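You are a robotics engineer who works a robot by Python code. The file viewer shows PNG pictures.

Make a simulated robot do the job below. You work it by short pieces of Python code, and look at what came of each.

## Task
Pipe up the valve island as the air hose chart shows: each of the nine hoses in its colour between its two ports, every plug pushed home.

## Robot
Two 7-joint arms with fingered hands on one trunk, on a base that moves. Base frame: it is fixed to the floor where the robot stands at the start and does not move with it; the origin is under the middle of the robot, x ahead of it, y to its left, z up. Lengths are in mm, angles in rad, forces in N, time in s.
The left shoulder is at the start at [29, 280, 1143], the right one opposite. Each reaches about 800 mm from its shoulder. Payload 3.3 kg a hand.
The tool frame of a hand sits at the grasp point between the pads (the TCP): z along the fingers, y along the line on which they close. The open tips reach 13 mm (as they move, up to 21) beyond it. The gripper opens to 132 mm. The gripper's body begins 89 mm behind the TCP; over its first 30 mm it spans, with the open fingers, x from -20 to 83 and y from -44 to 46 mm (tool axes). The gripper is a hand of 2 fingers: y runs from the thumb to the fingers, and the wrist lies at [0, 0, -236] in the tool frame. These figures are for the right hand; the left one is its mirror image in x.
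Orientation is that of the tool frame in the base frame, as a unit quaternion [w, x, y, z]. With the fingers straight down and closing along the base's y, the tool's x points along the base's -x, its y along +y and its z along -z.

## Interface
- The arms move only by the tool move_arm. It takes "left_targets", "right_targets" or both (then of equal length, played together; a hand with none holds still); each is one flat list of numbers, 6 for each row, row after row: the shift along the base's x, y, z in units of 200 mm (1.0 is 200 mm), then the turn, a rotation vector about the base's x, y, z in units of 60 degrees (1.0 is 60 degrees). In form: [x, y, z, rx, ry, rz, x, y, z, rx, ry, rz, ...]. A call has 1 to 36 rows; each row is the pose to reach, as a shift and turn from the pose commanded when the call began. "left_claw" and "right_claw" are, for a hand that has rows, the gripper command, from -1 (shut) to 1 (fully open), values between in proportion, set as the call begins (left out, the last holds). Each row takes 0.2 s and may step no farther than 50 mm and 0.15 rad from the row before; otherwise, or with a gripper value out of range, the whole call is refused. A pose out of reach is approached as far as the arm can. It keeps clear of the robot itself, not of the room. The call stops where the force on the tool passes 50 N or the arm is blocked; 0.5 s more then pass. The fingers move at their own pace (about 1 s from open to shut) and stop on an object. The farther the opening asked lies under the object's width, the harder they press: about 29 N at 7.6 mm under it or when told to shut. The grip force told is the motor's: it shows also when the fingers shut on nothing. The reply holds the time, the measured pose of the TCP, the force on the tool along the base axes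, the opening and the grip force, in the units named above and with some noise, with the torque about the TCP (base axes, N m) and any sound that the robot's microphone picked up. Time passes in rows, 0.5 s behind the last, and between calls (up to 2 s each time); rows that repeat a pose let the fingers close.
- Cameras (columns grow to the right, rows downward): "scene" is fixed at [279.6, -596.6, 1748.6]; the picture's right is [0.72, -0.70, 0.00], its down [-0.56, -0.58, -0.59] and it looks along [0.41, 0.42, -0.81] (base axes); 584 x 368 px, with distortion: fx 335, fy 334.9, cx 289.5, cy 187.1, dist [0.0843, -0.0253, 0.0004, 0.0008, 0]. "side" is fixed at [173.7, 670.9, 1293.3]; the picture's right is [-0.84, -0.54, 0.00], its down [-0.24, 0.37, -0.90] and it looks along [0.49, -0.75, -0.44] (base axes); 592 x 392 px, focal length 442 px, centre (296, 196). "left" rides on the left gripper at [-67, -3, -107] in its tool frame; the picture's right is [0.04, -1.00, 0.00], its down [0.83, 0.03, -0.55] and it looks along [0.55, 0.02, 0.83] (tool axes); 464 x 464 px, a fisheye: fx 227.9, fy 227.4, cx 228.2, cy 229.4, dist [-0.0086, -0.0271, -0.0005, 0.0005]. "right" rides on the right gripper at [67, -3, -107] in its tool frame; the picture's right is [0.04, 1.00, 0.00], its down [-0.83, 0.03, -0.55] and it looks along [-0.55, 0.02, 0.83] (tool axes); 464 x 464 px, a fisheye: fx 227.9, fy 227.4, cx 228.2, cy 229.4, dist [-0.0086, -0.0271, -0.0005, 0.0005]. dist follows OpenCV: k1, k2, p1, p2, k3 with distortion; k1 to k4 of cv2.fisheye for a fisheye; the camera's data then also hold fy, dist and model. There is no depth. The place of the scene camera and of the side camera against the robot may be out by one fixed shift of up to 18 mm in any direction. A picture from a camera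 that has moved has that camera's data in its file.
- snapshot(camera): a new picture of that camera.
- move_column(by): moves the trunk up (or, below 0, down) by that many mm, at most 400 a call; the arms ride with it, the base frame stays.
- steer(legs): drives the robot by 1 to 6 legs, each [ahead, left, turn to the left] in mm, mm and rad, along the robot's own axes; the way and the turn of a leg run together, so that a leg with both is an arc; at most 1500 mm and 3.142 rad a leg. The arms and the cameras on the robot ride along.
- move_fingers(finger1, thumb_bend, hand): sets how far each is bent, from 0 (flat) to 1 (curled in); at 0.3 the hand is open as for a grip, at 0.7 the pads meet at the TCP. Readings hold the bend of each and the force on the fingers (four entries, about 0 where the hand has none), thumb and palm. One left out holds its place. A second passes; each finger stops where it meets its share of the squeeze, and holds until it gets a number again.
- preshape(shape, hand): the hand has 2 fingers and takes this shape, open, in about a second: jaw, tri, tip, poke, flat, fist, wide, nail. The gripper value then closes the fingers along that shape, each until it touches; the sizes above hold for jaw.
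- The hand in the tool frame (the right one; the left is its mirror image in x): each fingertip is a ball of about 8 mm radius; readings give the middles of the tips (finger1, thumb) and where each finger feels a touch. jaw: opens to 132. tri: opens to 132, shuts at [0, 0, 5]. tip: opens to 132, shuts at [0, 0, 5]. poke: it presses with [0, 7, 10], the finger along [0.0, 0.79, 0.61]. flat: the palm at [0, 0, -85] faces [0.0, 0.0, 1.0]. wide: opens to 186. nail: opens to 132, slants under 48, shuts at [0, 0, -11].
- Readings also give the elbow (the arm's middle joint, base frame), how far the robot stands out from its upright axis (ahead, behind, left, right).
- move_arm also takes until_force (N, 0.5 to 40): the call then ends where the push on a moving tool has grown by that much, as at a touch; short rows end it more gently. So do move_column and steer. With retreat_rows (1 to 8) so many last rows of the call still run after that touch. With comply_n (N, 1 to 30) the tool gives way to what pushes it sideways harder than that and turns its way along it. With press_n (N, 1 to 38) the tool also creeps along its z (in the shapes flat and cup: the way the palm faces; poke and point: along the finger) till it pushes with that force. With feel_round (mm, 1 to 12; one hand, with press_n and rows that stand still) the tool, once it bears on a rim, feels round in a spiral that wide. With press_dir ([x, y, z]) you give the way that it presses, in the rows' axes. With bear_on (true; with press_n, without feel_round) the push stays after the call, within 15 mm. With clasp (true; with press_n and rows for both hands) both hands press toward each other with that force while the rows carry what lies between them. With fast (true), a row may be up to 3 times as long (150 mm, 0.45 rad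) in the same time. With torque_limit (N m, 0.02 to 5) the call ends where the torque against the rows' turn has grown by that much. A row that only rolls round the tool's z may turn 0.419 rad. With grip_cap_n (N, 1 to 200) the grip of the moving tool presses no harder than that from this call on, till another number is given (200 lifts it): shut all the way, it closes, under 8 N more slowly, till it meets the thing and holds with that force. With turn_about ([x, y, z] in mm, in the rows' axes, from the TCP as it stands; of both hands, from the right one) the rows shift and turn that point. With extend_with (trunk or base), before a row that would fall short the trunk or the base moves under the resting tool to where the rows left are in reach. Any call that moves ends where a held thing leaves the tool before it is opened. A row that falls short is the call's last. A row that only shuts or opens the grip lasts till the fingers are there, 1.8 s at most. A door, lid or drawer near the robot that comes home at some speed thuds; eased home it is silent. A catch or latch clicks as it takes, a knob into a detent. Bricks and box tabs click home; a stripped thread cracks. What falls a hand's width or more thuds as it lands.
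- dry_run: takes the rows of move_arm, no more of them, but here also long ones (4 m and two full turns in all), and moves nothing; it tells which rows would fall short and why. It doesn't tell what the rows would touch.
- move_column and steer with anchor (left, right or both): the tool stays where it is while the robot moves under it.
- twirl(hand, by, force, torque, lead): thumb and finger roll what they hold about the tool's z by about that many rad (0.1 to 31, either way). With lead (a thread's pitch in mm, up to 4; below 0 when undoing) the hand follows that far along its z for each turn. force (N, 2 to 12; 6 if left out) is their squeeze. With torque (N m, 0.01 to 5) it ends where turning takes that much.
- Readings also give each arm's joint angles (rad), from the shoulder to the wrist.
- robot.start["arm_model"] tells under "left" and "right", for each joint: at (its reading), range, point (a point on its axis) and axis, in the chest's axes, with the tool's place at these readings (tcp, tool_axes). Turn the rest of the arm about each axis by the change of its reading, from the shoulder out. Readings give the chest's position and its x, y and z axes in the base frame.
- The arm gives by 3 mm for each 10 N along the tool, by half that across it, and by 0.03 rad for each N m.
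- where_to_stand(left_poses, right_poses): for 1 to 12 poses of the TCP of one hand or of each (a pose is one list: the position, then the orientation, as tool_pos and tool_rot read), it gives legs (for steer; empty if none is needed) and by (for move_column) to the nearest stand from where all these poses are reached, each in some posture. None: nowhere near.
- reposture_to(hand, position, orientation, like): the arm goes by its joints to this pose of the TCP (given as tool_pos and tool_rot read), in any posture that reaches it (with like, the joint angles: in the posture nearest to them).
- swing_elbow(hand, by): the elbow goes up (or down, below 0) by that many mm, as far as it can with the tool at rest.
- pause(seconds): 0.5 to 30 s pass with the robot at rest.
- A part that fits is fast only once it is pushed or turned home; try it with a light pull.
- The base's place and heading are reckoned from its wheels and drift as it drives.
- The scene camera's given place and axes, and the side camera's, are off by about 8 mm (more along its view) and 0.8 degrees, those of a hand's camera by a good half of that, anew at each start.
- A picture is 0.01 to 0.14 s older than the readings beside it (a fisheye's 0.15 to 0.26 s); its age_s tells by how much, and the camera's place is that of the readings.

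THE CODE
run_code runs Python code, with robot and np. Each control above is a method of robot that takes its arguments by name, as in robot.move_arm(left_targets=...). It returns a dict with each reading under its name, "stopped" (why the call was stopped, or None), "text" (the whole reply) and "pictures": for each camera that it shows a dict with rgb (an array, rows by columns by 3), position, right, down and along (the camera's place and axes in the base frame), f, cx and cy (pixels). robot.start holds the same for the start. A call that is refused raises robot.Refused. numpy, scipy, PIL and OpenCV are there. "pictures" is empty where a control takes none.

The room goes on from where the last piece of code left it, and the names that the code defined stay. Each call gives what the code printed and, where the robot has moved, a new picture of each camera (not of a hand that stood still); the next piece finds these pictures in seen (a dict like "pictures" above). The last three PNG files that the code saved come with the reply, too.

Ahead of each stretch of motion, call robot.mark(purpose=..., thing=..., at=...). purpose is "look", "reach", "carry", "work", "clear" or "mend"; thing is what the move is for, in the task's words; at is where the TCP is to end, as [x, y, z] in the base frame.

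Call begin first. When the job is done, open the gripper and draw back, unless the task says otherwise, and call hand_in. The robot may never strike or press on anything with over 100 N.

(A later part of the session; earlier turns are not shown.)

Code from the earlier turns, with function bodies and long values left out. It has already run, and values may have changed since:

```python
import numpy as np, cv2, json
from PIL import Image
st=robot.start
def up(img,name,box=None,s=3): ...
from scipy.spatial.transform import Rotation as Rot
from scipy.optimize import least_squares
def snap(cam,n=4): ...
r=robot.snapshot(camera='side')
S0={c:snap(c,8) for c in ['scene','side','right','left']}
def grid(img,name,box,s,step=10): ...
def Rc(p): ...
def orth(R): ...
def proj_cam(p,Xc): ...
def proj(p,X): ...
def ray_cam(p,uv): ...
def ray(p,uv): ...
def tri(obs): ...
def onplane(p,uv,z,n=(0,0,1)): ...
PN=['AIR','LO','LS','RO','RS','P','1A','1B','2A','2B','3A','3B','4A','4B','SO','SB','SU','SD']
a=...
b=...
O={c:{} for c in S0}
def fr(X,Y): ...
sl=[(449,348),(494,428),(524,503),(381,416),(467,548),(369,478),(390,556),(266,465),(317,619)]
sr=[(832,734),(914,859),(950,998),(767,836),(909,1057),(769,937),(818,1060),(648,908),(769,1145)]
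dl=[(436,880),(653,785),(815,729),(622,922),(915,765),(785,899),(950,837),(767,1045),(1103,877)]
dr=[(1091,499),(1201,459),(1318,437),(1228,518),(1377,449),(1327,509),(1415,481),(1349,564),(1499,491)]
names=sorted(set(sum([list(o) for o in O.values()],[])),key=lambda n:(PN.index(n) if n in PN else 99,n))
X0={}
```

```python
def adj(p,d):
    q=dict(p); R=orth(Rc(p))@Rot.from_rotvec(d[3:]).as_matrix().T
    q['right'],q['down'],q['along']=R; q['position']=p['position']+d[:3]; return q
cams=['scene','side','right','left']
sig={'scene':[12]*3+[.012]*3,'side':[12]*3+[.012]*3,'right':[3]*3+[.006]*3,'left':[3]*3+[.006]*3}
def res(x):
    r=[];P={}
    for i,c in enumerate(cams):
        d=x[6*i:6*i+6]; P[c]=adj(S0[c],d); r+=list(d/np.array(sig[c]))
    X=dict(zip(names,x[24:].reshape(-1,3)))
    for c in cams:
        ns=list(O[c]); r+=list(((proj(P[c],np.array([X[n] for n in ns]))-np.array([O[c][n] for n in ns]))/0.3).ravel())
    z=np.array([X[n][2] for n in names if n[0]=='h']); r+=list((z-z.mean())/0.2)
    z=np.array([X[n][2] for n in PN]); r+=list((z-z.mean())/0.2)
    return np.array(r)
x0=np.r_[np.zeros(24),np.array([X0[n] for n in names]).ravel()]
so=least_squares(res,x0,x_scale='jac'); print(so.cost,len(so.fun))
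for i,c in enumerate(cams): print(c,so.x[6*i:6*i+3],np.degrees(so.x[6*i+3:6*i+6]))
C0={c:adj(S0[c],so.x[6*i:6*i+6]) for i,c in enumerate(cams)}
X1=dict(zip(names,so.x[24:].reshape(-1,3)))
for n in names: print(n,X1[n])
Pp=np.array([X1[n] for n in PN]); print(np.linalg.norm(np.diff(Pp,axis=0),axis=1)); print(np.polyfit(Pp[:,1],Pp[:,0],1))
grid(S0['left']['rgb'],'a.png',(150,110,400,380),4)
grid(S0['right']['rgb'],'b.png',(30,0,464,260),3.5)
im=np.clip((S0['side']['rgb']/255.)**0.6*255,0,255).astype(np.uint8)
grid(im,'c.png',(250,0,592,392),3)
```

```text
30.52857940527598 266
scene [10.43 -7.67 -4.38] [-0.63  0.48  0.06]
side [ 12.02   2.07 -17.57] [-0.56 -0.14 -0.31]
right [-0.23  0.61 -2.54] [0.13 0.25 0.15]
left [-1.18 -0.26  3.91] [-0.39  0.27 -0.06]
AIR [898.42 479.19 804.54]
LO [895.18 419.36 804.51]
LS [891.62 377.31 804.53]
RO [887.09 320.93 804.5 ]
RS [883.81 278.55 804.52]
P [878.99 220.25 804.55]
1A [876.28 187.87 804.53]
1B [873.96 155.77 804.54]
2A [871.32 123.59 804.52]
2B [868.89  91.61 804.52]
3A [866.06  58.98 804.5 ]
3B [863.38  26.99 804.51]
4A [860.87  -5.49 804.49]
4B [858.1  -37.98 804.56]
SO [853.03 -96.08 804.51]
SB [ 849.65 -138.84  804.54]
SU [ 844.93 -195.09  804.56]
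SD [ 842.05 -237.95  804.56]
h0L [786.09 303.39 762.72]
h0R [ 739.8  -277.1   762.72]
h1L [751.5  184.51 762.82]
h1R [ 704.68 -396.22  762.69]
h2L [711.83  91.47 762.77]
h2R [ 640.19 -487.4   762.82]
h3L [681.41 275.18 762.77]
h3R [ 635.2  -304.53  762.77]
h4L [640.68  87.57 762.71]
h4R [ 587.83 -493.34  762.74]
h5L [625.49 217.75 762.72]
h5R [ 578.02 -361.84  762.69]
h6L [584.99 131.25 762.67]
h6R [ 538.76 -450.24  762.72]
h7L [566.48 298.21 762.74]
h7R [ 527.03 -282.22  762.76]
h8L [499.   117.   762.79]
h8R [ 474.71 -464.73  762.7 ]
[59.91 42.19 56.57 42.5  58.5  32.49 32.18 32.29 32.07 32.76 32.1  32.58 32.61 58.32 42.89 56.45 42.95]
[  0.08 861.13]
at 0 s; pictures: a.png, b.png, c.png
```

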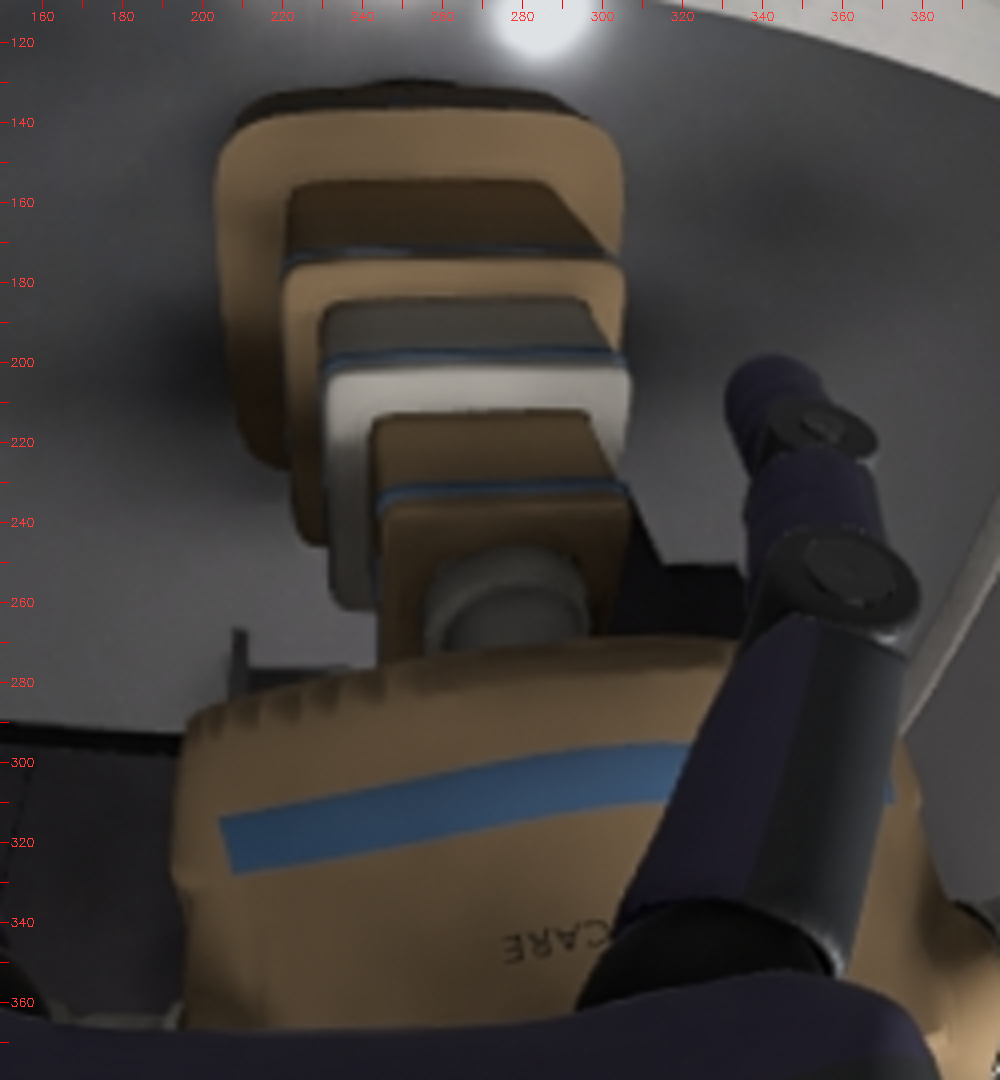

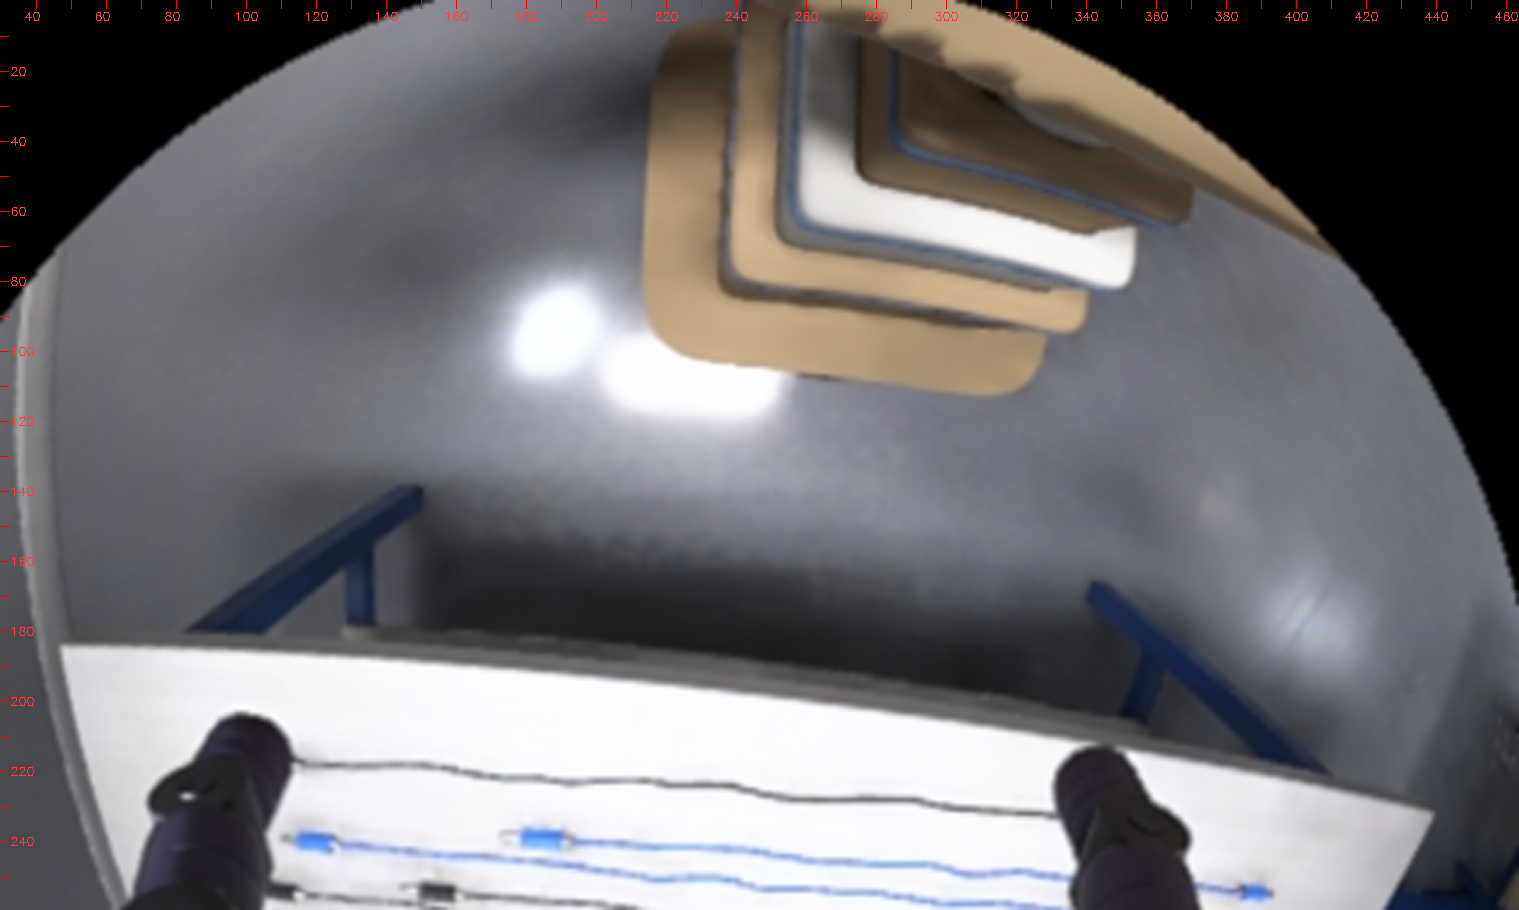

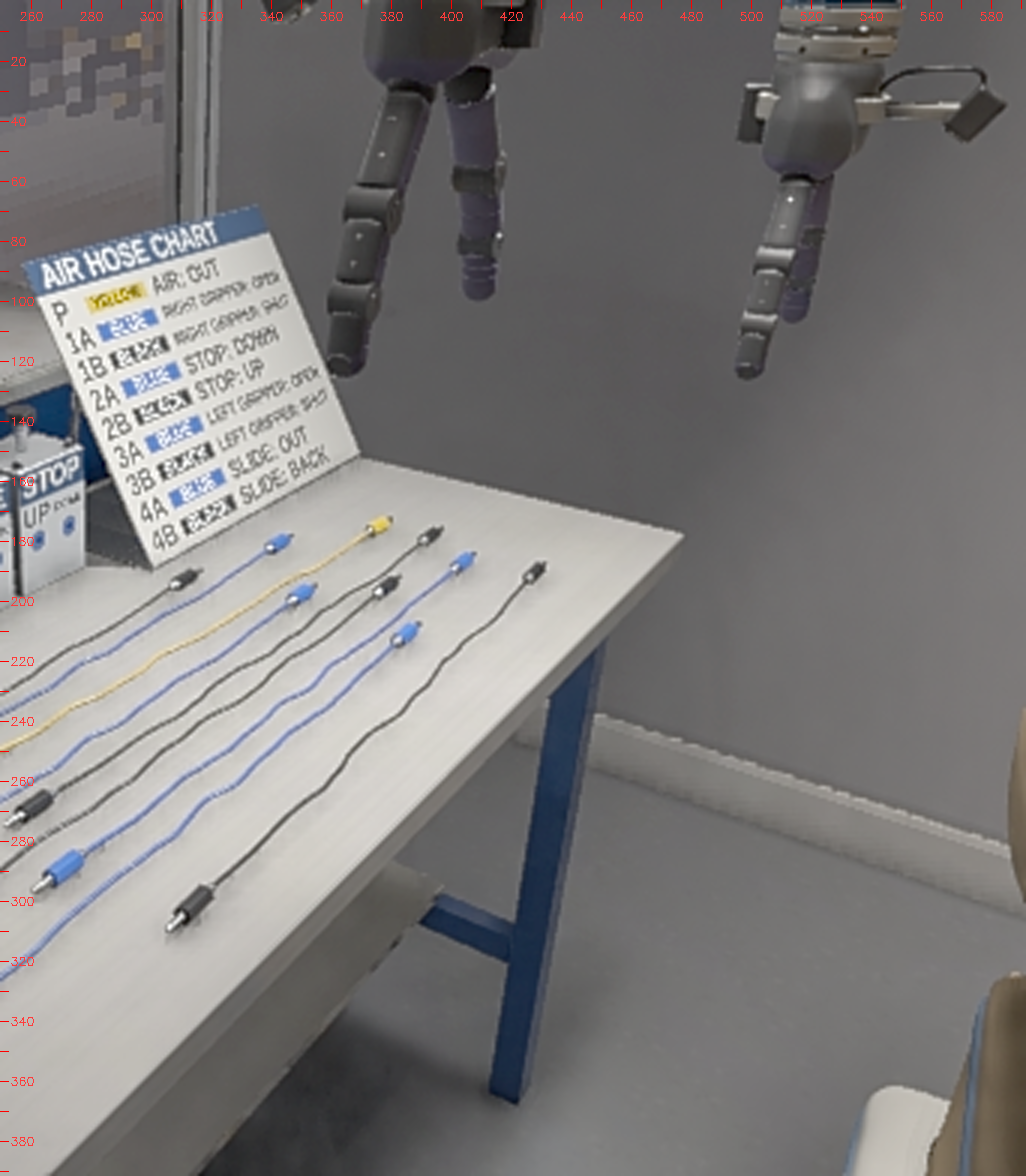

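```python
L=lambda X,Y:(C0['left'],(150+X/4-.5,110+Y/4-.5))
Rr=lambda X,Y:(C0['right'],(30+X/3.5-.5,Y/3.5-.5))
Sd=lambda X,Y:(C0['side'],(250+X/3-.5,Y/3-.5))
def T(name,*ob):
    X=tri(ob); print(name,X,[np.round(proj(p,X)[0]-uv,1).tolist() for p,uv in ob]); return X
T('base front right',L(610,130),Rr(660,345)); T('base front left',L(230,135),Rr(1030,385))
T('st1 fr',L(618,258),Rr(732,280)); T('st1 fl',L(285,262),Rr(1080,328))
T('st2 fr',L(625,360),Rr(800,222)); T('st2 fl',L(328,368),Rr(1128,285))
T('st3 fr',L(626,488),Rr(897,148)); T('st3 fl',L(380,496),Rr(1186,222))
T('table corner R',Rr(61,646),Sd(684,535))
print('table corner L',onplane(C0['right'],Rr(1434,813)[1],756), onplane(C0['scene'],(110+52/4,40+375/4),756))
print('leg R foot',onplane(C0['right'],Rr(412,487)[1],0),onplane(C0['side'],Sd(505,1100)[1],0),'leg L',onplane(C0['right'],Rr(1095,585)[1],0))
T('shelf corner',Rr(343,630),Sd(443,888))
print('chart corners'); T('cl',Sd(153,568),(C0['scene'],(110+873/4,40+714/4))); T('cr',Sd(361,456),(C0['scene'],(110+1268/4,40+1095/4)))
T('ctl',Sd(22,262),(C0['scene'],(110+1060/4,40+415/4)));T('ctr',Sd(258,205),(C0['scene'],(110+1580/4,40+795/4)))
A=lambda X,Y:(C0['scene'],(200+X/8-.5,50+Y/8-.5)); B=lambda X,Y:(C0['side'],(X/5-.5,130+Y/5-.5))
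T('island top front left',A(379,408),B(545,445)); T('island top front right',A(785,783),B(1118,205)); T('island bottom fr',A(778,945),B(1139,421))
T('led1',A(497,432),B(660,308)); T('led4',A(764,664),B(1023,169)); T('coil corner',A(450,425),B(627,342)); T('stop knob',A(1102,897),B(1285,38))
T('stop top fr',A(1106,1068),B(1387,92))
```

```text
base front right [ 223.53 -237.41  156.16] [[-0.4, 0.5], [-0.5, 0.6]]
base front left [223.35 232.1  177.54] [[-0.7, 1.3], [-1.0, 1.0]]
st1 fr [ 155.56 -164.12  438.6 ] [[-0.1, 0.1], [-0.1, 0.1]]
st1 fl [153.64 163.34 446.18] [[-0.8, 1.7], [-1.3, 1.3]]
st2 fr [ 119.51 -125.99  592.14] [[-0.2, 0.3], [-0.3, 0.4]]
st2 fl [119.57 126.24 602.66] [[-0.8, 1.7], [-1.3, 1.2]]
st3 fr [ 85.08 -90.4  728.94] [[-0.1, 0.1], [-0.1, 0.1]]
st3 fl [ 83.64  93.2  734.47] [[-0.9, 2.2], [-1.8, 1.5]]
table corner R [ 381.31 -654.73  752.75] [[0.0, 0.1], [0.1, 0.1]]
table corner L [[479.62 550.02 756.  ]] [[482.7  544.46 756.  ]]
leg R foot [[ 431.32 -615.43    0.  ]] [[ 449.89 -589.96    0.  ]] leg L [[527.67 489.96   0.  ]]
shelf corner [ 579.6  -651.43  230.86] [[0.0, -0.3], [-0.3, -0.2]]
chart corners
cl [ 781.41 -288.34  757.31] [[0.2, 0.1], [0.1, -0.2]]
cr [ 748.48 -683.38  757.47] [[-0.6, -0.3], [-0.4, 0.8]]
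ctl [ 931.53 -299.46 1022.64] [[0.3, 0.3], [0.1, -0.4]]
ctr [ 898.4  -690.87 1024.77] [[-0.5, -0.4], [-0.3, 0.8]]
island top front left [883.43 241.9  875.59] [[-0.1, 0.5], [-0.8, -0.7]]
island top front right [858.75 -60.87 873.53] [[0.1, -0.3], [0.3, 0.2]]
island bottom fr [857.05 -60.4  758.79] [[-0.1, 0.3], [-0.4, -0.3]]
led1 [898.29 170.07 899.62] [[0.0, -0.1], [0.1, 0.1]]
led4 [882.44 -22.89 900.11] [[-0.0, 0.0], [-0.0, -0.0]]
coil corner [889.26 193.27 895.64] [[0.0, -0.3], [0.4, 0.3]]
stop knob [ 878.65 -218.36  912.34] [[-0.2, 0.5], [-0.4, -0.4]]
stop top fr [ 840.85 -260.04  875.97] [[0.0, -0.1], [0.1, 0.0]]
at 0 s; pictures: none, as the robot has not moved
```

```python
AM=robot.start['arm_model']
def rodr(a,t):
    K=np.array([[0,-a[2],a[1]],[a[2],0,-a[0]],[-a[1],a[0],0]]); return np.eye(3)+np.sin(t)*K+(1-np.cos(t))*K@K
AMn={h:dict(at=np.array(m['at']),rg=np.array(m['range']),pt=np.array(m['point']),ax=np.array(m['axis'])/np.linalg.norm(m['axis'],axis=1)[:,None],tcp=np.array(m['tcp']),R=orth(np.array(m['tool_axes']).T)) for h,m in AM.items()}
def fk(h,q,jac=False):
    m=AMn[h]; R=np.eye(3); t=np.zeros(3); pts=[];axs=[]
    for i in range(7):
        pts.append(R@m['pt'][i]+t); axs.append(R@m['ax'][i])
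        Ri=rodr(m['ax'][i],q[i]-m['at'][i]); t=R@(m['pt'][i]-Ri@m['pt'][i])+t; R=R@Ri
    p=R@m['tcp']+t; Rt=R@m['R']
    if jac:
        axs=np.array(axs);pts=np.array(pts); return p,Rt,pts,np.vstack([np.cross(axs,p-pts).T,axs.T*200])
    return p,Rt,np.array(pts)
def Rz(a): return rodr(np.array([0,0,1.]),a)
CH0=np.array(robot.start['chest position']); CR0=orth(np.array(robot.start['chest axes']).T)
def chest(stand):
    x,y,th,dz=stand; return Rz(th)@CH0+np.array([x,y,dz]),Rz(th)@CR0
def ik(h,p,R,stand,q0,margin=0.03,it=120):
    cp,cR=chest(stand); pl=cR.T@(p-cp); Rl=cR.T@R; q=np.array(q0,float); rg=AMn[h]['rg']; lo=rg[:,0]+margin; hi=rg[:,1]-margin
    def f(q):
        a,b,_=fk(h,q); return np.r_[a-pl,200*Rot.from_matrix(b@Rl.T).as_rotvec(),0.3*(q-q0)]
    def J(q): return np.vstack([fk(h,q,True)[3],0.3*np.eye(7)])
    s=least_squares(f,np.clip(q,lo+1e-4,hi-1e-4),J,bounds=(lo,hi),max_nfev=it)
    return s.x,np.linalg.norm(s.fun[:6])
def toolR(h,yaw,al):
    # plug points along yaw; fingers lean forward by al; camera on the hose side
    z=np.array([np.sin(al),0,-np.cos(al)]); x=np.array([-np.cos(al),0,-np.sin(al)])
    if h=='left': x=-x
    return Rz(yaw)@np.array([x,np.cross(z,x),z]).T
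YAW=-0.08; ND=np.array([np.cos(YAW),np.sin(YAW),0])
rng=np.random.default_rng(0)
def best(h,p,R,stand,n=6):
    out=[]
    q0=AMn[h]['at'].copy()
    if h=='left': q0[6]+=np.pi
    rg=AMn[h]['rg']
    for k in range(n):
        s=q0 if k==0 else rg[:,0]+(rg[:,1]-rg[:,0])*rng.uniform(.2,.8,7)
        q,e=ik(h,p,R,stand,s,it=40); out.append((e,q))
        if e<1: break
    return min(out,key=lambda a:a[0])
import time
t=time.time()
al=np.radians(28)
for stand in [(260,0,YAW,0),(260,0,YAW,-80)]:
    print(stand)
    for h,ns in (('left',['h0L','h2L','h7L','h8L']),('right',['h0R','h2R','h7R','h8R'])):
        for n in ns:
            e,q=best(h,X1[n],toolR(h,YAW+(np.pi/2 if h=='left' else -np.pi/2),al),stand); print(' ',h,n,round(e,1),q)
    for h,ns in (('left',['AIR','LO','RS','2A','4A','4B']),('right',['P','1B','3A','SO','SD'])):
        for n in ns:
            e,q=best(h,X1[n]-15*ND,toolR(h,YAW,al),stand); print(' ',h,n,round(e,1),q)
print(time.time()-t)
```

```text
(260, 0, -0.08, 0)
  left h0L 0.0 [ 1.55 -0.02 -2.4   0.6  -1.34  0.25  2.26]
  left h2L 8.3 [ 0.86 -0.26 -0.75  0.87 -0.01 -1.98  0.65]
  left h7L 42.0 [ 1.67  0.43 -2.15  1.92 -1.44 -0.07  2.97]
  left h8L 0.1 [ 1.66 -0.37 -2.11  1.8  -1.44  0.19 -2.6 ]
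  right h0R 0.0 [ 1.3  -0.17 -0.69  0.12 -1.13 -1.41  1.45]
  right h2R 0.0 [ 1.71  0.53 -2.29  1.41 -1.3  -0.13  2.47]
  right h7R 50.3 [ 1.65  0.16 -2.15  1.7  -1.44  0.11  2.97]
  right h8R 10.8 [ 1.74  0.82 -2.33  2.21 -1.44 -0.39  2.97]
  left AIR 0.0 [ 1.74  0.76 -2.46  0.88 -0.44  0.37  0.49]
  left LO 0.0 [ 1.81  0.72 -2.48  1.1  -0.47  0.2   0.62]
  left RS 0.0 [ 1.83  0.51 -2.37  1.34 -0.61 -0.04  0.9 ]
  left 2A 0.0 [ 1.83  0.08 -2.41  1.25 -0.68 -0.03  1.28]
  left 4A 0.0 [ 1.71 -0.33 -2.43  0.8  -0.79  0.18  1.37]
  left 4B 0.0 [ 1.39 -0.37 -1.18  0.28 -0.93 -0.72  0.26]
  right P 144.7 [ 1.11 -0.37 -1.26  0.77 -0.43 -0.75  0.17]
  right 1B 104.2 [ 1.1  -0.37 -1.14  0.73 -0.48 -0.86  0.07]
  right 3A 48.1 [ 1.1  -0.37 -0.92  0.66 -0.49 -1.05 -0.14]
  right SO 0.0 [ 1.68 -0.28 -2.29  0.79 -0.87  0.08  1.25]
  right SD 0.0 [ 1.72  0.23 -2.13  1.24 -0.85 -0.16  1.06]
(260, 0, -0.08, -80)
  left h0L 0.0 [ 1.81  0.03 -2.46  0.91 -1.36  0.36  2.37]
  left h2L 15.7 [ 1.39 -0.37 -0.08  0.06 -1.44 -1.98  1.85]
  left h7L 47.1 [ 1.97  0.44 -2.18  2.07 -1.44  0.19  2.97]
  left h8L 85.5 [ 1.91 -0.37 -2.17  1.46 -1.44  0.71  2.97]
  right h0R 0.0 [ 1.45 -0.17 -0.41  0.08 -1.44 -1.68  1.65]
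  right h2R 0.0 [ 1.93  0.57 -2.29  1.55 -1.43 -0.02  2.48]
  right h7R 55.7 [ 1.93  0.16 -2.16  1.84 -1.44  0.35  2.97]
  right h8R 13.3 [ 2.18 -0.37  2.49  2.45  0.3  -0.2   2.97]
  left AIR 0.0 [ 1.95  0.79 -2.43  0.96 -0.66  0.39  0.42]
  left LO 0.0 [ 2.04  0.74 -2.5   1.19 -0.62  0.27  0.61]
  left RS 0.0 [ 2.04  0.53 -2.38  1.42 -0.73  0.06  0.94]
  left 2A 0.0 [ 2.02  0.11 -2.36  1.34 -0.78  0.08  1.3 ]
  left 4A 0.0 [ 1.92 -0.29 -2.35  0.92 -0.87  0.26  1.38]
  left 4B 0.0 [ 1.09 -0.32 -0.49  0.91 -0.4  -1.54 -0.59]
  right P 140.7 [ 1.26 -0.37 -1.21  0.82 -0.61 -0.78  0.33]
  right 1B 102.0 [ 1.25 -0.37 -1.07  0.78 -0.69 -0.91  0.24]
  right 3A 48.3 [ 1.24 -0.37 -0.81  0.71 -0.76 -1.15  0.04]
  right SO 0.0 [ 1.9  -0.26 -2.28  0.93 -0.92  0.21  1.33]
  right SD 0.0 [ 1.91  0.25 -2.1   1.32 -0.97 -0.05  1.11]
4.928745985031128
at 0 s; pictures: none, as the robot has not moved
```

```python
def reach(h,rel,kind,al,dz,mg=0.06):
    # rel: point in the robot's own frame (robot square to the blocks)
    yaw=0 if kind=='ins' else (np.pi/2 if h=='left' else -np.pi/2)
    q0=np.array([1.8,0.3,-2.2,1.2,-0.9,0.1,1.0 if kind=='ins' else 2.3])
    q,e=ik(h,np.array(rel,float),toolR(h,yaw,al),(0,0,0,dz),q0,margin=mg,it=30)
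    return e,q
for al_ in (10,15):
  for dz in (0,80):
    for kind,z,xs in (('pick',765,[200,260,320,380,440,500]),('ins',805,[500,540,580])):
        print('al',al_,'dz',dz,kind)
        ys=list(range(-80,641,60)); print('     ',''.join(f'{y:5d}' for y in ys))
        for x in xs:
            print(f'{x:5d}',''.join(f"{reach('left',(x,y,z),kind,np.radians(al_),dz)[0]:5.0f}" for y in ys))
```

```text
al 10 dz 0 pick
        -80  -20   40  100  160  220  280  340  400  460  520  580  640
  200    89   86   90   95   88   72   51   25    4    0    0    0    0
  260    68   58   61   66   62   50   32   11    0    0    0    0    0
  320    55   33   30   36   33   24   10    0    0    0    0    0    0
  380    58   28    0    4    3    0    0    0    0    0    0    0    0
  440    71   43   16    0    0    0    0    0    0    0    0    0    4
  500    86   55   38   15    0    0    0    0    0    0    2   15   32
al 10 dz 0 ins
        -80  -20   40  100  160  220  280  340  400  460  520  580  640
  500    46   20    0    0    0    0    0    0    0    0    0    0   18
  540    56   35   10    0    0    0    0    0    0    0    0   16   36
  580    77   51   27   11    1    0    0    0    0    8   20   36   56
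al 10 dz 80 pick
        -80  -20   40  100  160  220  280  340  400  460  520  580  640
  200    61   57   65   68   60   47   28    7    0    0    0    0    0
  260    51   33   37   42   38   28   12    0    0    0    0    0    0
  320    53   23    6   13   12    4    0    0    0    0    0    0    0
  380    61   31    6    0    0    0    0    0    0    0    0    0    0
  440    70   38    5    3    0    0    0    0    0    0    0    0   14
  500    86   56   48   26   12    2    0    0    0    2   12   26   44
al 10 dz 80 ins
        -80  -20   40  100  160  220  280  340  400  460  520  580  640
  500    45   14    2    0    0    0    0    0    0    0    0    3   24
  540    59   43   19    0    0    0    0    0    0    0    6   24   45
  580    76   60   37   21   10    3    0    1    6   15   29   46   66
al 15 dz 0 pick
        -80  -20   40  100  160  220  280  340  400  460  520  580  640
  200   101   93   92   98   96   83   63   39   13    0    0    0    0
  260    82   67   62   68   68   59   43   22    0    0    0    0    0
  320    70   46   33   37   38   31   19    1    0    0    0    0    0
  380    72   42   14    4    6    2    0    0    0    0    0    0    0
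  440    84   55   28    4    0    0    0    0    0    0    0    0    0
  500    97   65   50   27    7    0    0    0    0    0    0   12   27
al 15 dz 0 ins
        -80  -20   40  100  160  220  280  340  400  460  520  580  640
  500    38    9    0    0    0    0    0    0    0    0    0    0    5
  540    47   16    1    0    0    0    0    0    0    0    0    3   24
  580    59   42   18    0    0    0    0    0    0    0    7   24   44
al 15 dz 80 pick
        -80  -20   40  100  160  220  280  340  400  460  520  580  640
  200    76   67   67   75   71   59   42   20    0    0    0    0    0
  260    67   47   40   46   46   38   23    5    0    0    0    0    0
  320    67   38   14   16   18   12    1    0    0    0    0    0    0
  380    66   46   19    0    0    0    0    0    0    0    0    0    0
  440    80   47   14   14    0    0    0    0    0    0    0    0    9
  500    96   65   59   37   20    9    1    0    0    2   11   23   40
al 15 dz 80 ins
        -80  -20   40  100  160  220  280  340  400  460  520  580  640
  500    36    4    0    0    0    0    0    0    0    0    0    0   13
  540    49   19   10    0    0    0    0    0    0    0    0   12   34
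  580    66   52   27    9    0    0    0    0    0    2   16   34   56
at 0 s; pictures: none, as the robot has not moved
```

```python
RW=Rz(YAW)
def W(u,v,z): return RW@np.array([u,v,z],float)
def toW(p): return np.asarray(p)@RW
def Rx(a): return rodr(np.array([1.,0,0]),a)
def toolR(h,yaw,al,lean=0.):
    # plug points along yaw; fingers lean forward by al; lean>0: wrist to the left of the plug's direction
    z=np.array([np.sin(al),0,-np.cos(al)]); x=np.array([-np.cos(al),0,-np.sin(al)])
    if h=='left': x=-x
    return Rz(yaw)@Rx(-lean)@np.array([x,np.cross(z,x),z]).T
D=np.radians
def standW(u,v,th=0,dz=0):
    p=W(u,v,0); return (p[0],p[1],YAW+th,dz)
def marg(h,q):
    rg=AMn[h]['rg']; return np.minimum(q-rg[:,0],rg[:,1]-q).min()
def chk(h,p,R,stand,kind,mg=0.08):
    q0=np.array([1.8,0.3,-2.2,1.2,-0.9,0.1,1.0 if kind=='ins' else 2.3])
    q,e=ik(h,p,R,stand,q0,margin=mg,it=40); return round(e,1),q
for n in names: print(n,toW(X1[n]).round(0),end='; ')
print()
for al in (15,20,25):
  for s in [standW(290,10),standW(270,0)]:
    print('al',al,s)
    for h,n in (('left','h0L'),('right','h0R'),('left','h1L'),('right','h1R')):
        print('  ',n,*chk(h,X1[n],toolR(h,YAW+(np.pi/2 if h=='left' else -np.pi/2),D(al)),s,'pick'))
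    for h,n,le in (('left','4B',20),('right','SB',-15),('left','4A',20),('right','SO',-15)):
        print('  ',n,*chk(h,X1[n]-15*ND,toolR(h,YAW,D(al),D(le)),s,'ins'))
print(onplane(C0['right'],Rr(850,378)[1],170),onplane(C0['left'],L(420,108)[1],170),onplane(C0['left'],L(420,78)[1],20))
```

```text
AIR [857. 549. 805.]; LO [859. 490. 805.]; LS [859. 447. 805.]; RO [859. 391. 804.]; RS [859. 348. 805.]; P [859. 290. 805.]; 1A [858. 257. 805.]; 1B [859. 225. 805.]; 2A [859. 193. 805.]; 2B [859. 161. 805.]; 3A [859. 128. 805.]; 3B [858.  96. 805.]; 4A [859.  63. 804.]; 4B [858.  31. 805.]; SO [858. -28. 805.]; SB [858. -70. 805.]; SU [ 858. -127.  805.]; SD [ 858. -170.  805.]; h0L [759. 365. 763.]; h0R [ 760. -217.  763.]; h1L [734. 244. 763.]; h1R [ 734. -339.  763.]; h2L [702. 148. 763.]; h2R [ 677. -435.  763.]; h3L [657. 329. 763.]; h3R [ 658. -253.  763.]; h4L [632. 138. 763.]; h4R [ 625. -445.  763.]; h5L [606. 267. 763.]; h5R [ 605. -314.  763.]; h6L [573. 178. 763.]; h6R [ 573. -406.  763.]; h7L [541. 343. 763.]; h7R [ 548. -239.  763.]; h8L [488. 157. 763.]; h8R [ 510. -425.  763.]; 
al 15 (np.float64(289.87164176745137), np.float64(-13.207244188033888), -0.08, 0)
   h0L 0.0 [ 1.72  0.33 -2.31  1.18 -1.15  0.18  2.44]
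   h0R 0.0 [ 1.68 -0.   -2.27  1.02 -1.23  0.28  2.61]
   h1L 0.0 [ 1.7   0.09 -2.2   1.24 -1.25  0.17  2.71]
   h1R 0.0 [ 1.75  0.39 -2.29  1.37 -1.16  0.11  2.55]
   4B 0.0 [ 1.63 -0.04 -2.03  0.89 -0.77  0.24  1.15]
   SB 0.0 [ 1.68  0.07 -2.06  1.03 -0.82  0.2   1.12]
   4A 0.0 [ 1.65  0.07 -2.02  1.01 -0.76  0.21  1.13]
   SO 0.0 [ 1.66 -0.07 -2.06  0.88 -0.84  0.24  1.14]
al 15 (np.float64(269.1364607017072), np.float64(-21.576967371676627), -0.08, 0)
   h0L 0.0 [ 1.7   0.28 -2.35  1.01 -1.14  0.26  2.34]
   h0R 0.0 [ 1.64 -0.12 -2.37  0.78 -1.21  0.41  2.52]
   h1L 0.0 [ 1.69  0.07 -2.24  1.1  -1.23  0.23  2.62]
   h1R 0.0 [ 1.73  0.31 -2.29  1.22 -1.17  0.17  2.49]
   4B 0.0 [ 1.62 -0.09 -2.11  0.73 -0.74  0.37  1.12]
   SB 0.0 [ 1.66 -0.04 -2.12  0.8  -0.8   0.33  1.08]
   4A 0.0 [ 1.64  0.02 -2.07  0.85 -0.74  0.32  1.08]
   SO 0.0 [ 1.61 -0.22 -2.16  0.56 -0.83  0.42  1.08]
al 20 (np.float64(289.87164176745137), np.float64(-13.207244188033888), -0.08, 0)
   h0L 0.0 [ 1.71  0.26 -2.33  1.15 -1.2   0.16  2.47]
   h0R 0.0 [ 1.65 -0.1  -2.32  0.9  -1.29  0.3   2.59]
   h1L 0.0 [ 1.69 -0.01 -2.27  1.16 -1.28  0.21  2.73]
   h1R 0.0 [ 1.74  0.31 -2.31  1.33 -1.21  0.09  2.59]
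   4B 0.0 [ 1.64  0.02 -2.    1.06 -0.74  0.05  1.21]
   SB 0.0 [ 1.69  0.13 -2.04  1.18 -0.78  0.03  1.18]
   4A 0.0 [ 1.65  0.12 -2.01  1.16 -0.72  0.04  1.19]
   SO 0.0 [ 1.67 -0.01 -2.03  1.05 -0.8   0.06  1.21]
al 20 (np.float64(269.1364607017072), np.float64(-21.576967371676627), -0.08, 0)
   h0L 0.0 [ 1.68  0.21 -2.38  0.97 -1.18  0.24  2.37]
   h0R 0.0 [ 1.58 -0.25 -2.49  0.59 -1.27  0.49  2.47]
   h1L 0.0 [ 1.66 -0.03 -2.28  1.01 -1.29  0.24  2.61]
   h1R 0.0 [ 1.71  0.23 -2.31  1.18 -1.22  0.15  2.52]
   4B 0.0 [ 1.63 -0.01 -2.03  0.93 -0.72  0.14  1.15]
   SB 0.0 [ 1.66  0.04 -2.06  0.99 -0.77  0.12  1.13]
   4A 0.0 [ 1.64  0.1  -2.03  1.03 -0.71  0.12  1.13]
   SO 0.0 [ 1.64 -0.11 -2.08  0.83 -0.79  0.18  1.16]
al 25 (np.float64(289.87164176745137), np.float64(-13.207244188033888), -0.08, 0)
   h0L 0.0 [ 1.68  0.18 -2.36  1.09 -1.25  0.15  2.5 ]
   h0R 0.0 [ 1.6  -0.22 -2.43  0.76 -1.33  0.37  2.57]
   h1L 0.0 [ 1.67 -0.11 -2.33  1.06 -1.32  0.25  2.73]
   h1R 0.0 [ 1.71  0.23 -2.33  1.29 -1.27  0.08  2.62]
   4B 0.0 [ 1.63  0.05 -2.    1.19 -0.7  -0.11  1.26]
   SB 0.0 [ 1.68  0.17 -2.04  1.3  -0.74 -0.12  1.23]
   4A 0.0 [ 1.65  0.16 -2.01  1.28 -0.68 -0.12  1.23]
   SO 0.0 [ 1.66  0.03 -2.03  1.18 -0.77 -0.11  1.26]
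al 25 (np.float64(269.1364607017072), np.float64(-21.576967371676627), -0.08, 0)
   h0L 0.0 [ 1.65  0.13 -2.41  0.91 -1.23  0.23  2.39]
   h0R 6.0 [ 1.51 -0.32 -2.49  0.45 -1.37  0.44  2.39]
   h1L 0.0 [ 1.63 -0.14 -2.36  0.89 -1.33  0.28  2.6 ]
   h1R 0.0 [ 1.68  0.15 -2.34  1.12 -1.27  0.14  2.54]
   4B 0.0 [ 1.62  0.04 -2.02  1.07 -0.68 -0.03  1.2 ]
   SB 0.0 [ 1.66  0.09 -2.05  1.14 -0.74 -0.05  1.18]
   4A 0.0 [ 1.64  0.15 -2.02  1.17 -0.66 -0.05  1.17]
   SO 0.0 [ 1.64 -0.05 -2.03  0.99 -0.77 -0.02  1.2 ]
[[246.86  -0.64 170.  ]] [[252.72   2.21 170.  ]] [[267.13 -14.9   20.  ]]
at 0 s; pictures: none, as the robot has not moved
```

```python
LOG=[]   # all pictures with readings
ST={'r':robot.start,'stand':0}
def q2R(q): return Rot.from_quat([q[1],q[2],q[3],q[0]]).as_matrix()
def R2q(R): q=Rot.from_matrix(R).as_quat(); return [q[3],q[0],q[1],q[2]]
def pose(h,r=None):
    r=r or ST['r']; return np.array(r[h+'_tool_pos'],float),q2R(r[h+'_tool_rot'])
def note(r,quiet=False):
    ST['r']=r
    if not quiet:
        print('t',r['time'],'stopped:',r['stopped'],'base',r['robot x, y, heading'],'chest z',r['chest position'][2])
        for h in ('left','right'):
            print(' ',h,'W',toW(r[h+'_tool_pos']).round(1),'F',toW(r[h+'_contact_force']).round(1),'T',r[h+'_torque'],'open',r[h+'_grip_width'],'gf',r[h+'_gripper_force'],'q',np.round(r[h+'_joint angles'],2))
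        extra=[l for l in r['text'].split('\n') if not l.startswith(('left_','right_','time','trunk','robot x','stands','chest'))]
        if extra: print('  >>',extra)
    return r
def drive(u,v,th=0,**kw):
    x,y,hd=ST['r']['robot x, y, heading']; d=Rz(-hd)@(W(u,v,0)-np.array([x,y,0])); t=YAW+th-hd
    if abs(t)>1e-4:
        M=np.array([[np.sin(t)/t,-(1-np.cos(t))/t],[(1-np.cos(t))/t,np.sin(t)/t]]); a=np.linalg.solve(M,d[:2])
    else: a=d[:2]
    ST['stand']+=1
    return note(robot.steer(legs=[[float(a[0]),float(a[1]),float(t)]],**kw))
def look(cams=('left','right'),n=3,tag=''):
    out={}
    for c in cams:
        d=snap(c,n); d['stand']=ST['stand']; d['r']=ST['r']; d['tag']=tag; d['id']=len(LOG); LOG.append(d); out[c]=d
    return out
for c in S0:
    d=S0[c]; d['stand']=0; d['r']=robot.start; d['tag']='start'; d['id']=len(LOG); LOG.append(d)
robot.mark(purpose='reach',thing='black hose for 4B and SLIDE: BACK',at=(W(285,10,0)+Rz(YAW)@pose('left')[0]).round().tolist())
r=drive(285,10)
print(r['text'])
S1=look(('left','right','scene','side'),4,'stand1')
```

```text
t 3.2 stopped: None base [282.5, -14.4, -0.08] chest z 1143.6
  left W [ 674.1  134.  1141.8] F [-0.4  0.7 -0.4] T [-0.02, 0.0, -0.01] open 132.2 gf 0.1 q [ 2.67 -0.12 -2.32  1.17 -1.42  1.27 -2.19]
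  right W [ 570.  -186.  1076.3] F [-0.8  0.1 -0.6] T [0.0, -0.03, 0.0] open 131.9 gf 0.0 q [ 2.52  0.48 -1.69  2.06 -1.46  0.86  1.58]
time: 3.2
left_tool_pos: [682.7, 79.7, 1141.8]
left_tool_rot: [-0.001, 0.041, 0.999, 0.0]
left_contact_force: [-0.3, 0.7, -0.4]
left_torque: [-0.02, 0.0, -0.01]
left_grip_width: 132.2
left_gripper_force: 0.1
left_shape: jaw
left_bend: [0.3, 0.3]
left_finger forces: [0.0, 0.0, 0.0, 0.0, 0.1, 0.1]
left_fingertips: [[0.0, 74.0, 5.4], [-0.4, -74.5, 5.4]]
left_joint angles: [2.669, -0.124, -2.32, 1.171, -1.419, 1.274, -2.194]
left_elbow: [486.4, 193.0, 1384.0]
right_tool_pos: [553.3, -231.0, 1076.3]
right_tool_rot: [0.0, 0.041, 0.999, 0.001]
right_contact_force: [-0.8, 0.2, -0.6]
right_torque: [0.0, -0.03, 0.0]
right_grip_width: 131.9
right_gripper_force: 0.0
right_shape: jaw
right_bend: [0.3, 0.3]
right_finger forces: [0.0, 0.0, 0.0, 0.0, 0.0, 0.0]
right_fingertips: [[0.2, 74.0, 4.8], [0.3, -73.8, 4.3]]
right_joint angles: [2.524, 0.485, -1.688, 2.065, -1.459, 0.855, 1.583]
right_elbow: [447.7, -414.2, 1355.9]
trunk travel left (down, up): [-425.0, 336.0]
robot x, y, heading: [282.5, -14.4, -0.08]
stands out: [481.0, 295.0, 337.0, 451.0]
chest position: [295.8, -15.4, 1143.6]
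chest axes: [[0.9956, -0.0816, -0.0451], [0.0817, 0.9967, 0.0008], [0.0449, -0.0045, 0.999]]
at 3 s; pictures: scene, right, left, side
```

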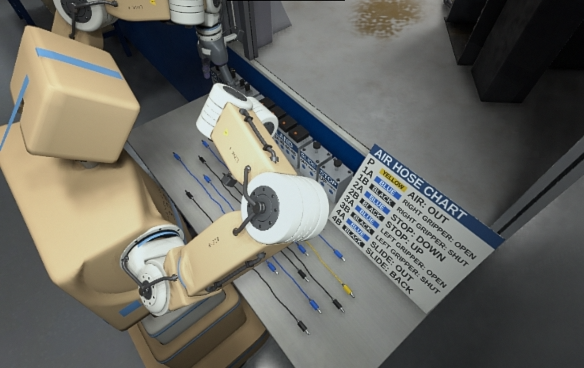

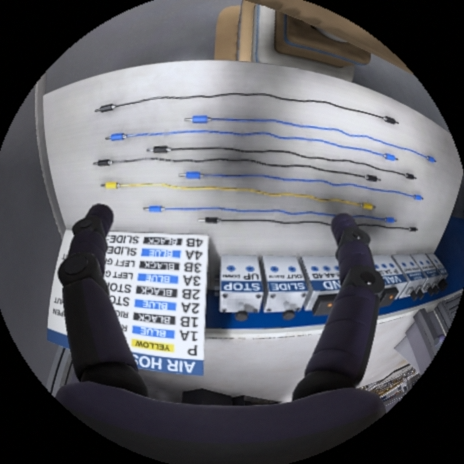

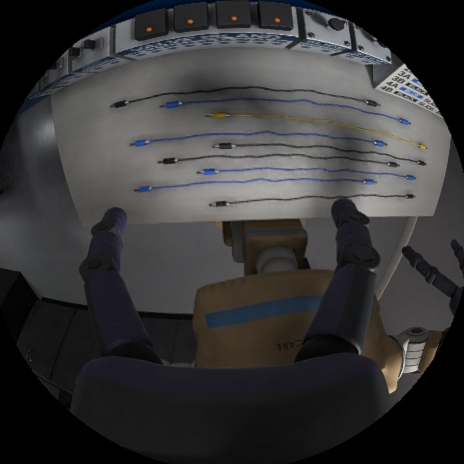

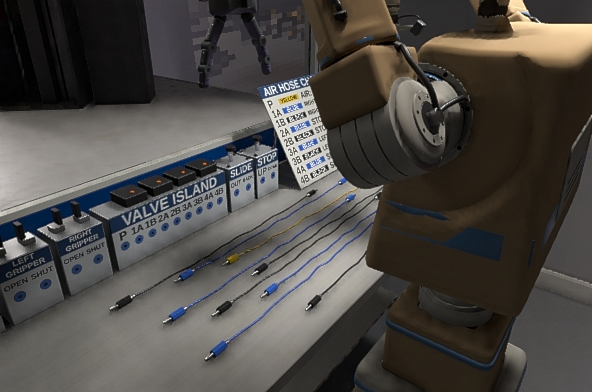

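```python
from scipy.interpolate import PchipInterpolator, CubicSpline
def par2pose(h,a): return W(*a[:3]),toolR(h,YAW+a[3],a[4],a[5])
def pose2par(h,p,R,guess):
    f=lambda x: Rot.from_matrix(toolR(h,YAW+x[0],x[1],x[2])@R.T).as_rotvec()
    return np.r_[toW(p),least_squares(f,guess[3:]).x]
PAR={'left':np.array([0,0,0,-np.pi,0,0.]),'right':np.zeros(6)}
def cur(h):
    PAR[h]=pose2par(h,*pose(h),PAR[h]); return PAR[h].copy()
def P6(u,v,z,yaw=0,al=20,lean=0): return np.array([u,v,z,D(yaw),D(al),D(lean)],float)
def plan(wps,step=45.,rot=0.14,hold=0,ease=True,nmin=1,starts=None):
    # wps: {hand:[par,...]} equal counts; returns rows per hand
    hs=list(wps); P={h:np.array([(starts[h] if starts else cur(h))]+[np.array(w,float) for w in wps[h]]) for h in hs}
    K=len(P[hs[0]])
    def cost(h,a,b):
        pa,Ra=par2pose(h,a);pb,Rb=par2pose(h,b)
        return max(np.linalg.norm(pa-pb)/step,np.linalg.norm(a[3:]-b[3:])/rot)
    seg=np.array([max(max(cost(h,P[h][k],P[h][k+1]) for h in hs),0.3) for k in range(K-1)])
    s=np.r_[0,np.cumsum(seg)]; F={h:PchipInterpolator(s,P[h]) for h in hs}
    ss=np.linspace(0,s[-1],400); c=np.zeros(399)
    for h in hs:
        A=F[h](ss); Rs=Rot.from_matrix([toolR(h,YAW+a[3],a[4],a[5]) for a in A])
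        c=np.maximum(c,np.maximum(np.linalg.norm(np.diff(A[:,:3],axis=0),axis=1)/step,(Rs[1:]*Rs[:-1].inv()).magnitude()/rot))
    c=np.r_[0,np.cumsum(c+1e-9)]; tot=c[-1]
    n=max(nmin,int(np.ceil(tot+(1.0 if ease else 0))))
    w=np.ones(n)
    if ease and n>=3: w[0]=.55; w[-1]=.45
    while tot/w.sum()>1: w=np.insert(w,1,1.)
    t=np.interp(np.cumsum(w)/w.sum()*tot,c,ss)
    rows={}
    for h in hs:
        p0,R0=par2pose(h,P[h][0]); out=[]
        for a in F[h](t):
            p,R=par2pose(h,a); out.append(np.r_[(p-p0)/200,Rot.from_matrix(R@R0.T).as_rotvec()/(np.pi/3)])
        out+= [out[-1]]*hold; rows[h]=np.array(out)
    return rows,{h:F[h](t) for h in hs}
def claw(w): return float(np.clip(-1+2*w/132,-1,1))
def args(rows): return {h+'_targets':[float(x) for x in rows[h].ravel()] for h in rows}
def dry(wps,**k):
    rows,_=plan(wps,**k); r=robot.dry_run(**args(rows)); print(len(list(rows.values())[0]),'rows:',r['text']); return r
def go(wps,open=None,step=45.,rot=0.14,hold=0,ease=True,nmin=1,quiet=False,**kw):
    rows,pp=plan(wps,step,rot,hold,ease,nmin); a=args(rows)
    for h,w in (open or {}).items(): a[h+'_claw']=claw(w)
    r=robot.move_arm(**a,**kw)
    for h in wps: PAR[h]=pp[h][-1].copy()
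    return note(r,quiet)
wp={'left':[P6(690,270,900,10,15)],'right':[P6(690,-170,900,-10,15)]}
print(cur('left'),cur('right'))
dry(wp)
```

```text
[ 674.15  134.   1141.8    -3.14    0.     -0.  ] [ 569.99 -186.04 1076.3    -0.     -0.     -0.  ]
25 rows: left hand would fall short: row 24, 25 (row 24: joint 3, 7 at its end (1 is at the shoulder); short by 4.0 mm and 1.641 rad; another posture of the arm reaches the last pose; with extend_with the robot looks for a place from which the rows are in reach)
left fingertips at the last pose, as now bent (base frame): [[715.0, 142.0, 896.0], [701.0, 290.0, 896.0]]
right fingertips at the last pose, as now bent (base frame): [[693.0, -151.0, 897.0], [656.0, -295.0, 897.0]]
at 3 s; pictures: scene, side
```

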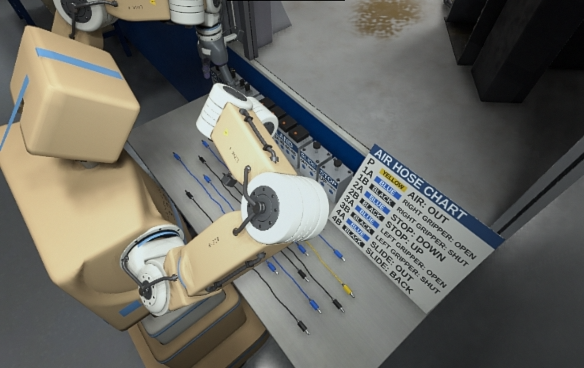

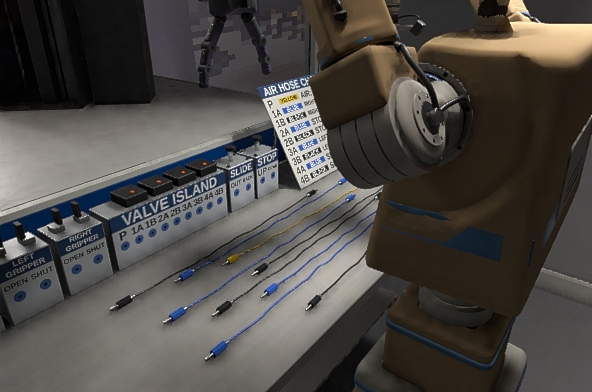

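```python
wp={'left':[P6(700,270,900,-8,15)],'right':[P6(700,-150,900,-5,15)]}
r=dry(wp)
if 'short' not in r['text']:
    robot.mark(purpose='reach',thing='both plugs of the black hose for 4B and SLIDE: BACK',at=W(700,270,900).round().tolist())
    r=go(wp,open={'left':24,'right':24}); print(r['left_fingertips'],r['right_fingertips'],r['left_bend'])
    S2=look(('left','right','side','scene'),4,'way1')
    grid(S2['left']['rgb'],'a.png',(0,0,464,464),3,20); grid(S2['right']['rgb'],'b.png',(0,0,464,464),3,20)
```

```text
23 rows: every row is in reach
left fingertips at the last pose, as now bent (base frame): [[702.0, 142.0, 896.0], [734.0, 287.0, 896.0]]
right fingertips at the last pose, as now bent (base frame): [[699.0, -131.0, 897.0], [674.0, -277.0, 897.0]]
t 9.0 stopped: None base [282.5, -14.4, -0.08] chest z 1143.1
  left W [697.4 272.  901. ] F [ 0.1 -0.5 -0.5] T [-0.01, 0.0, 0.0] open 24.7 gf 0.0 q [ 2.1   0.7  -2.01  2.09 -1.2   0.01  1.22]
  right W [ 699.2 -147.5  902.9] F [ 0.7 -0.7 -0.2] T [0.01, 0.0, -0.01] open 24.6 gf 0.1 q [ 2.15  0.25 -2.07  1.96 -1.1   0.1   1.74]
  >> ["left joints allow a turn about the tool's z of: [4.189, -1.745]", "right joints allow a turn about the tool's z of: [1.222, -4.887]"]
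[[0.0, 20.5, 5.0], [-0.2, -20.6, 5.4]] [[0.3, 20.0, 5.2], [0.2, -20.2, 5.6]] [0.63, 0.63]
at 9 s; pictures: scene, right, left, side, a.png, b.png
```

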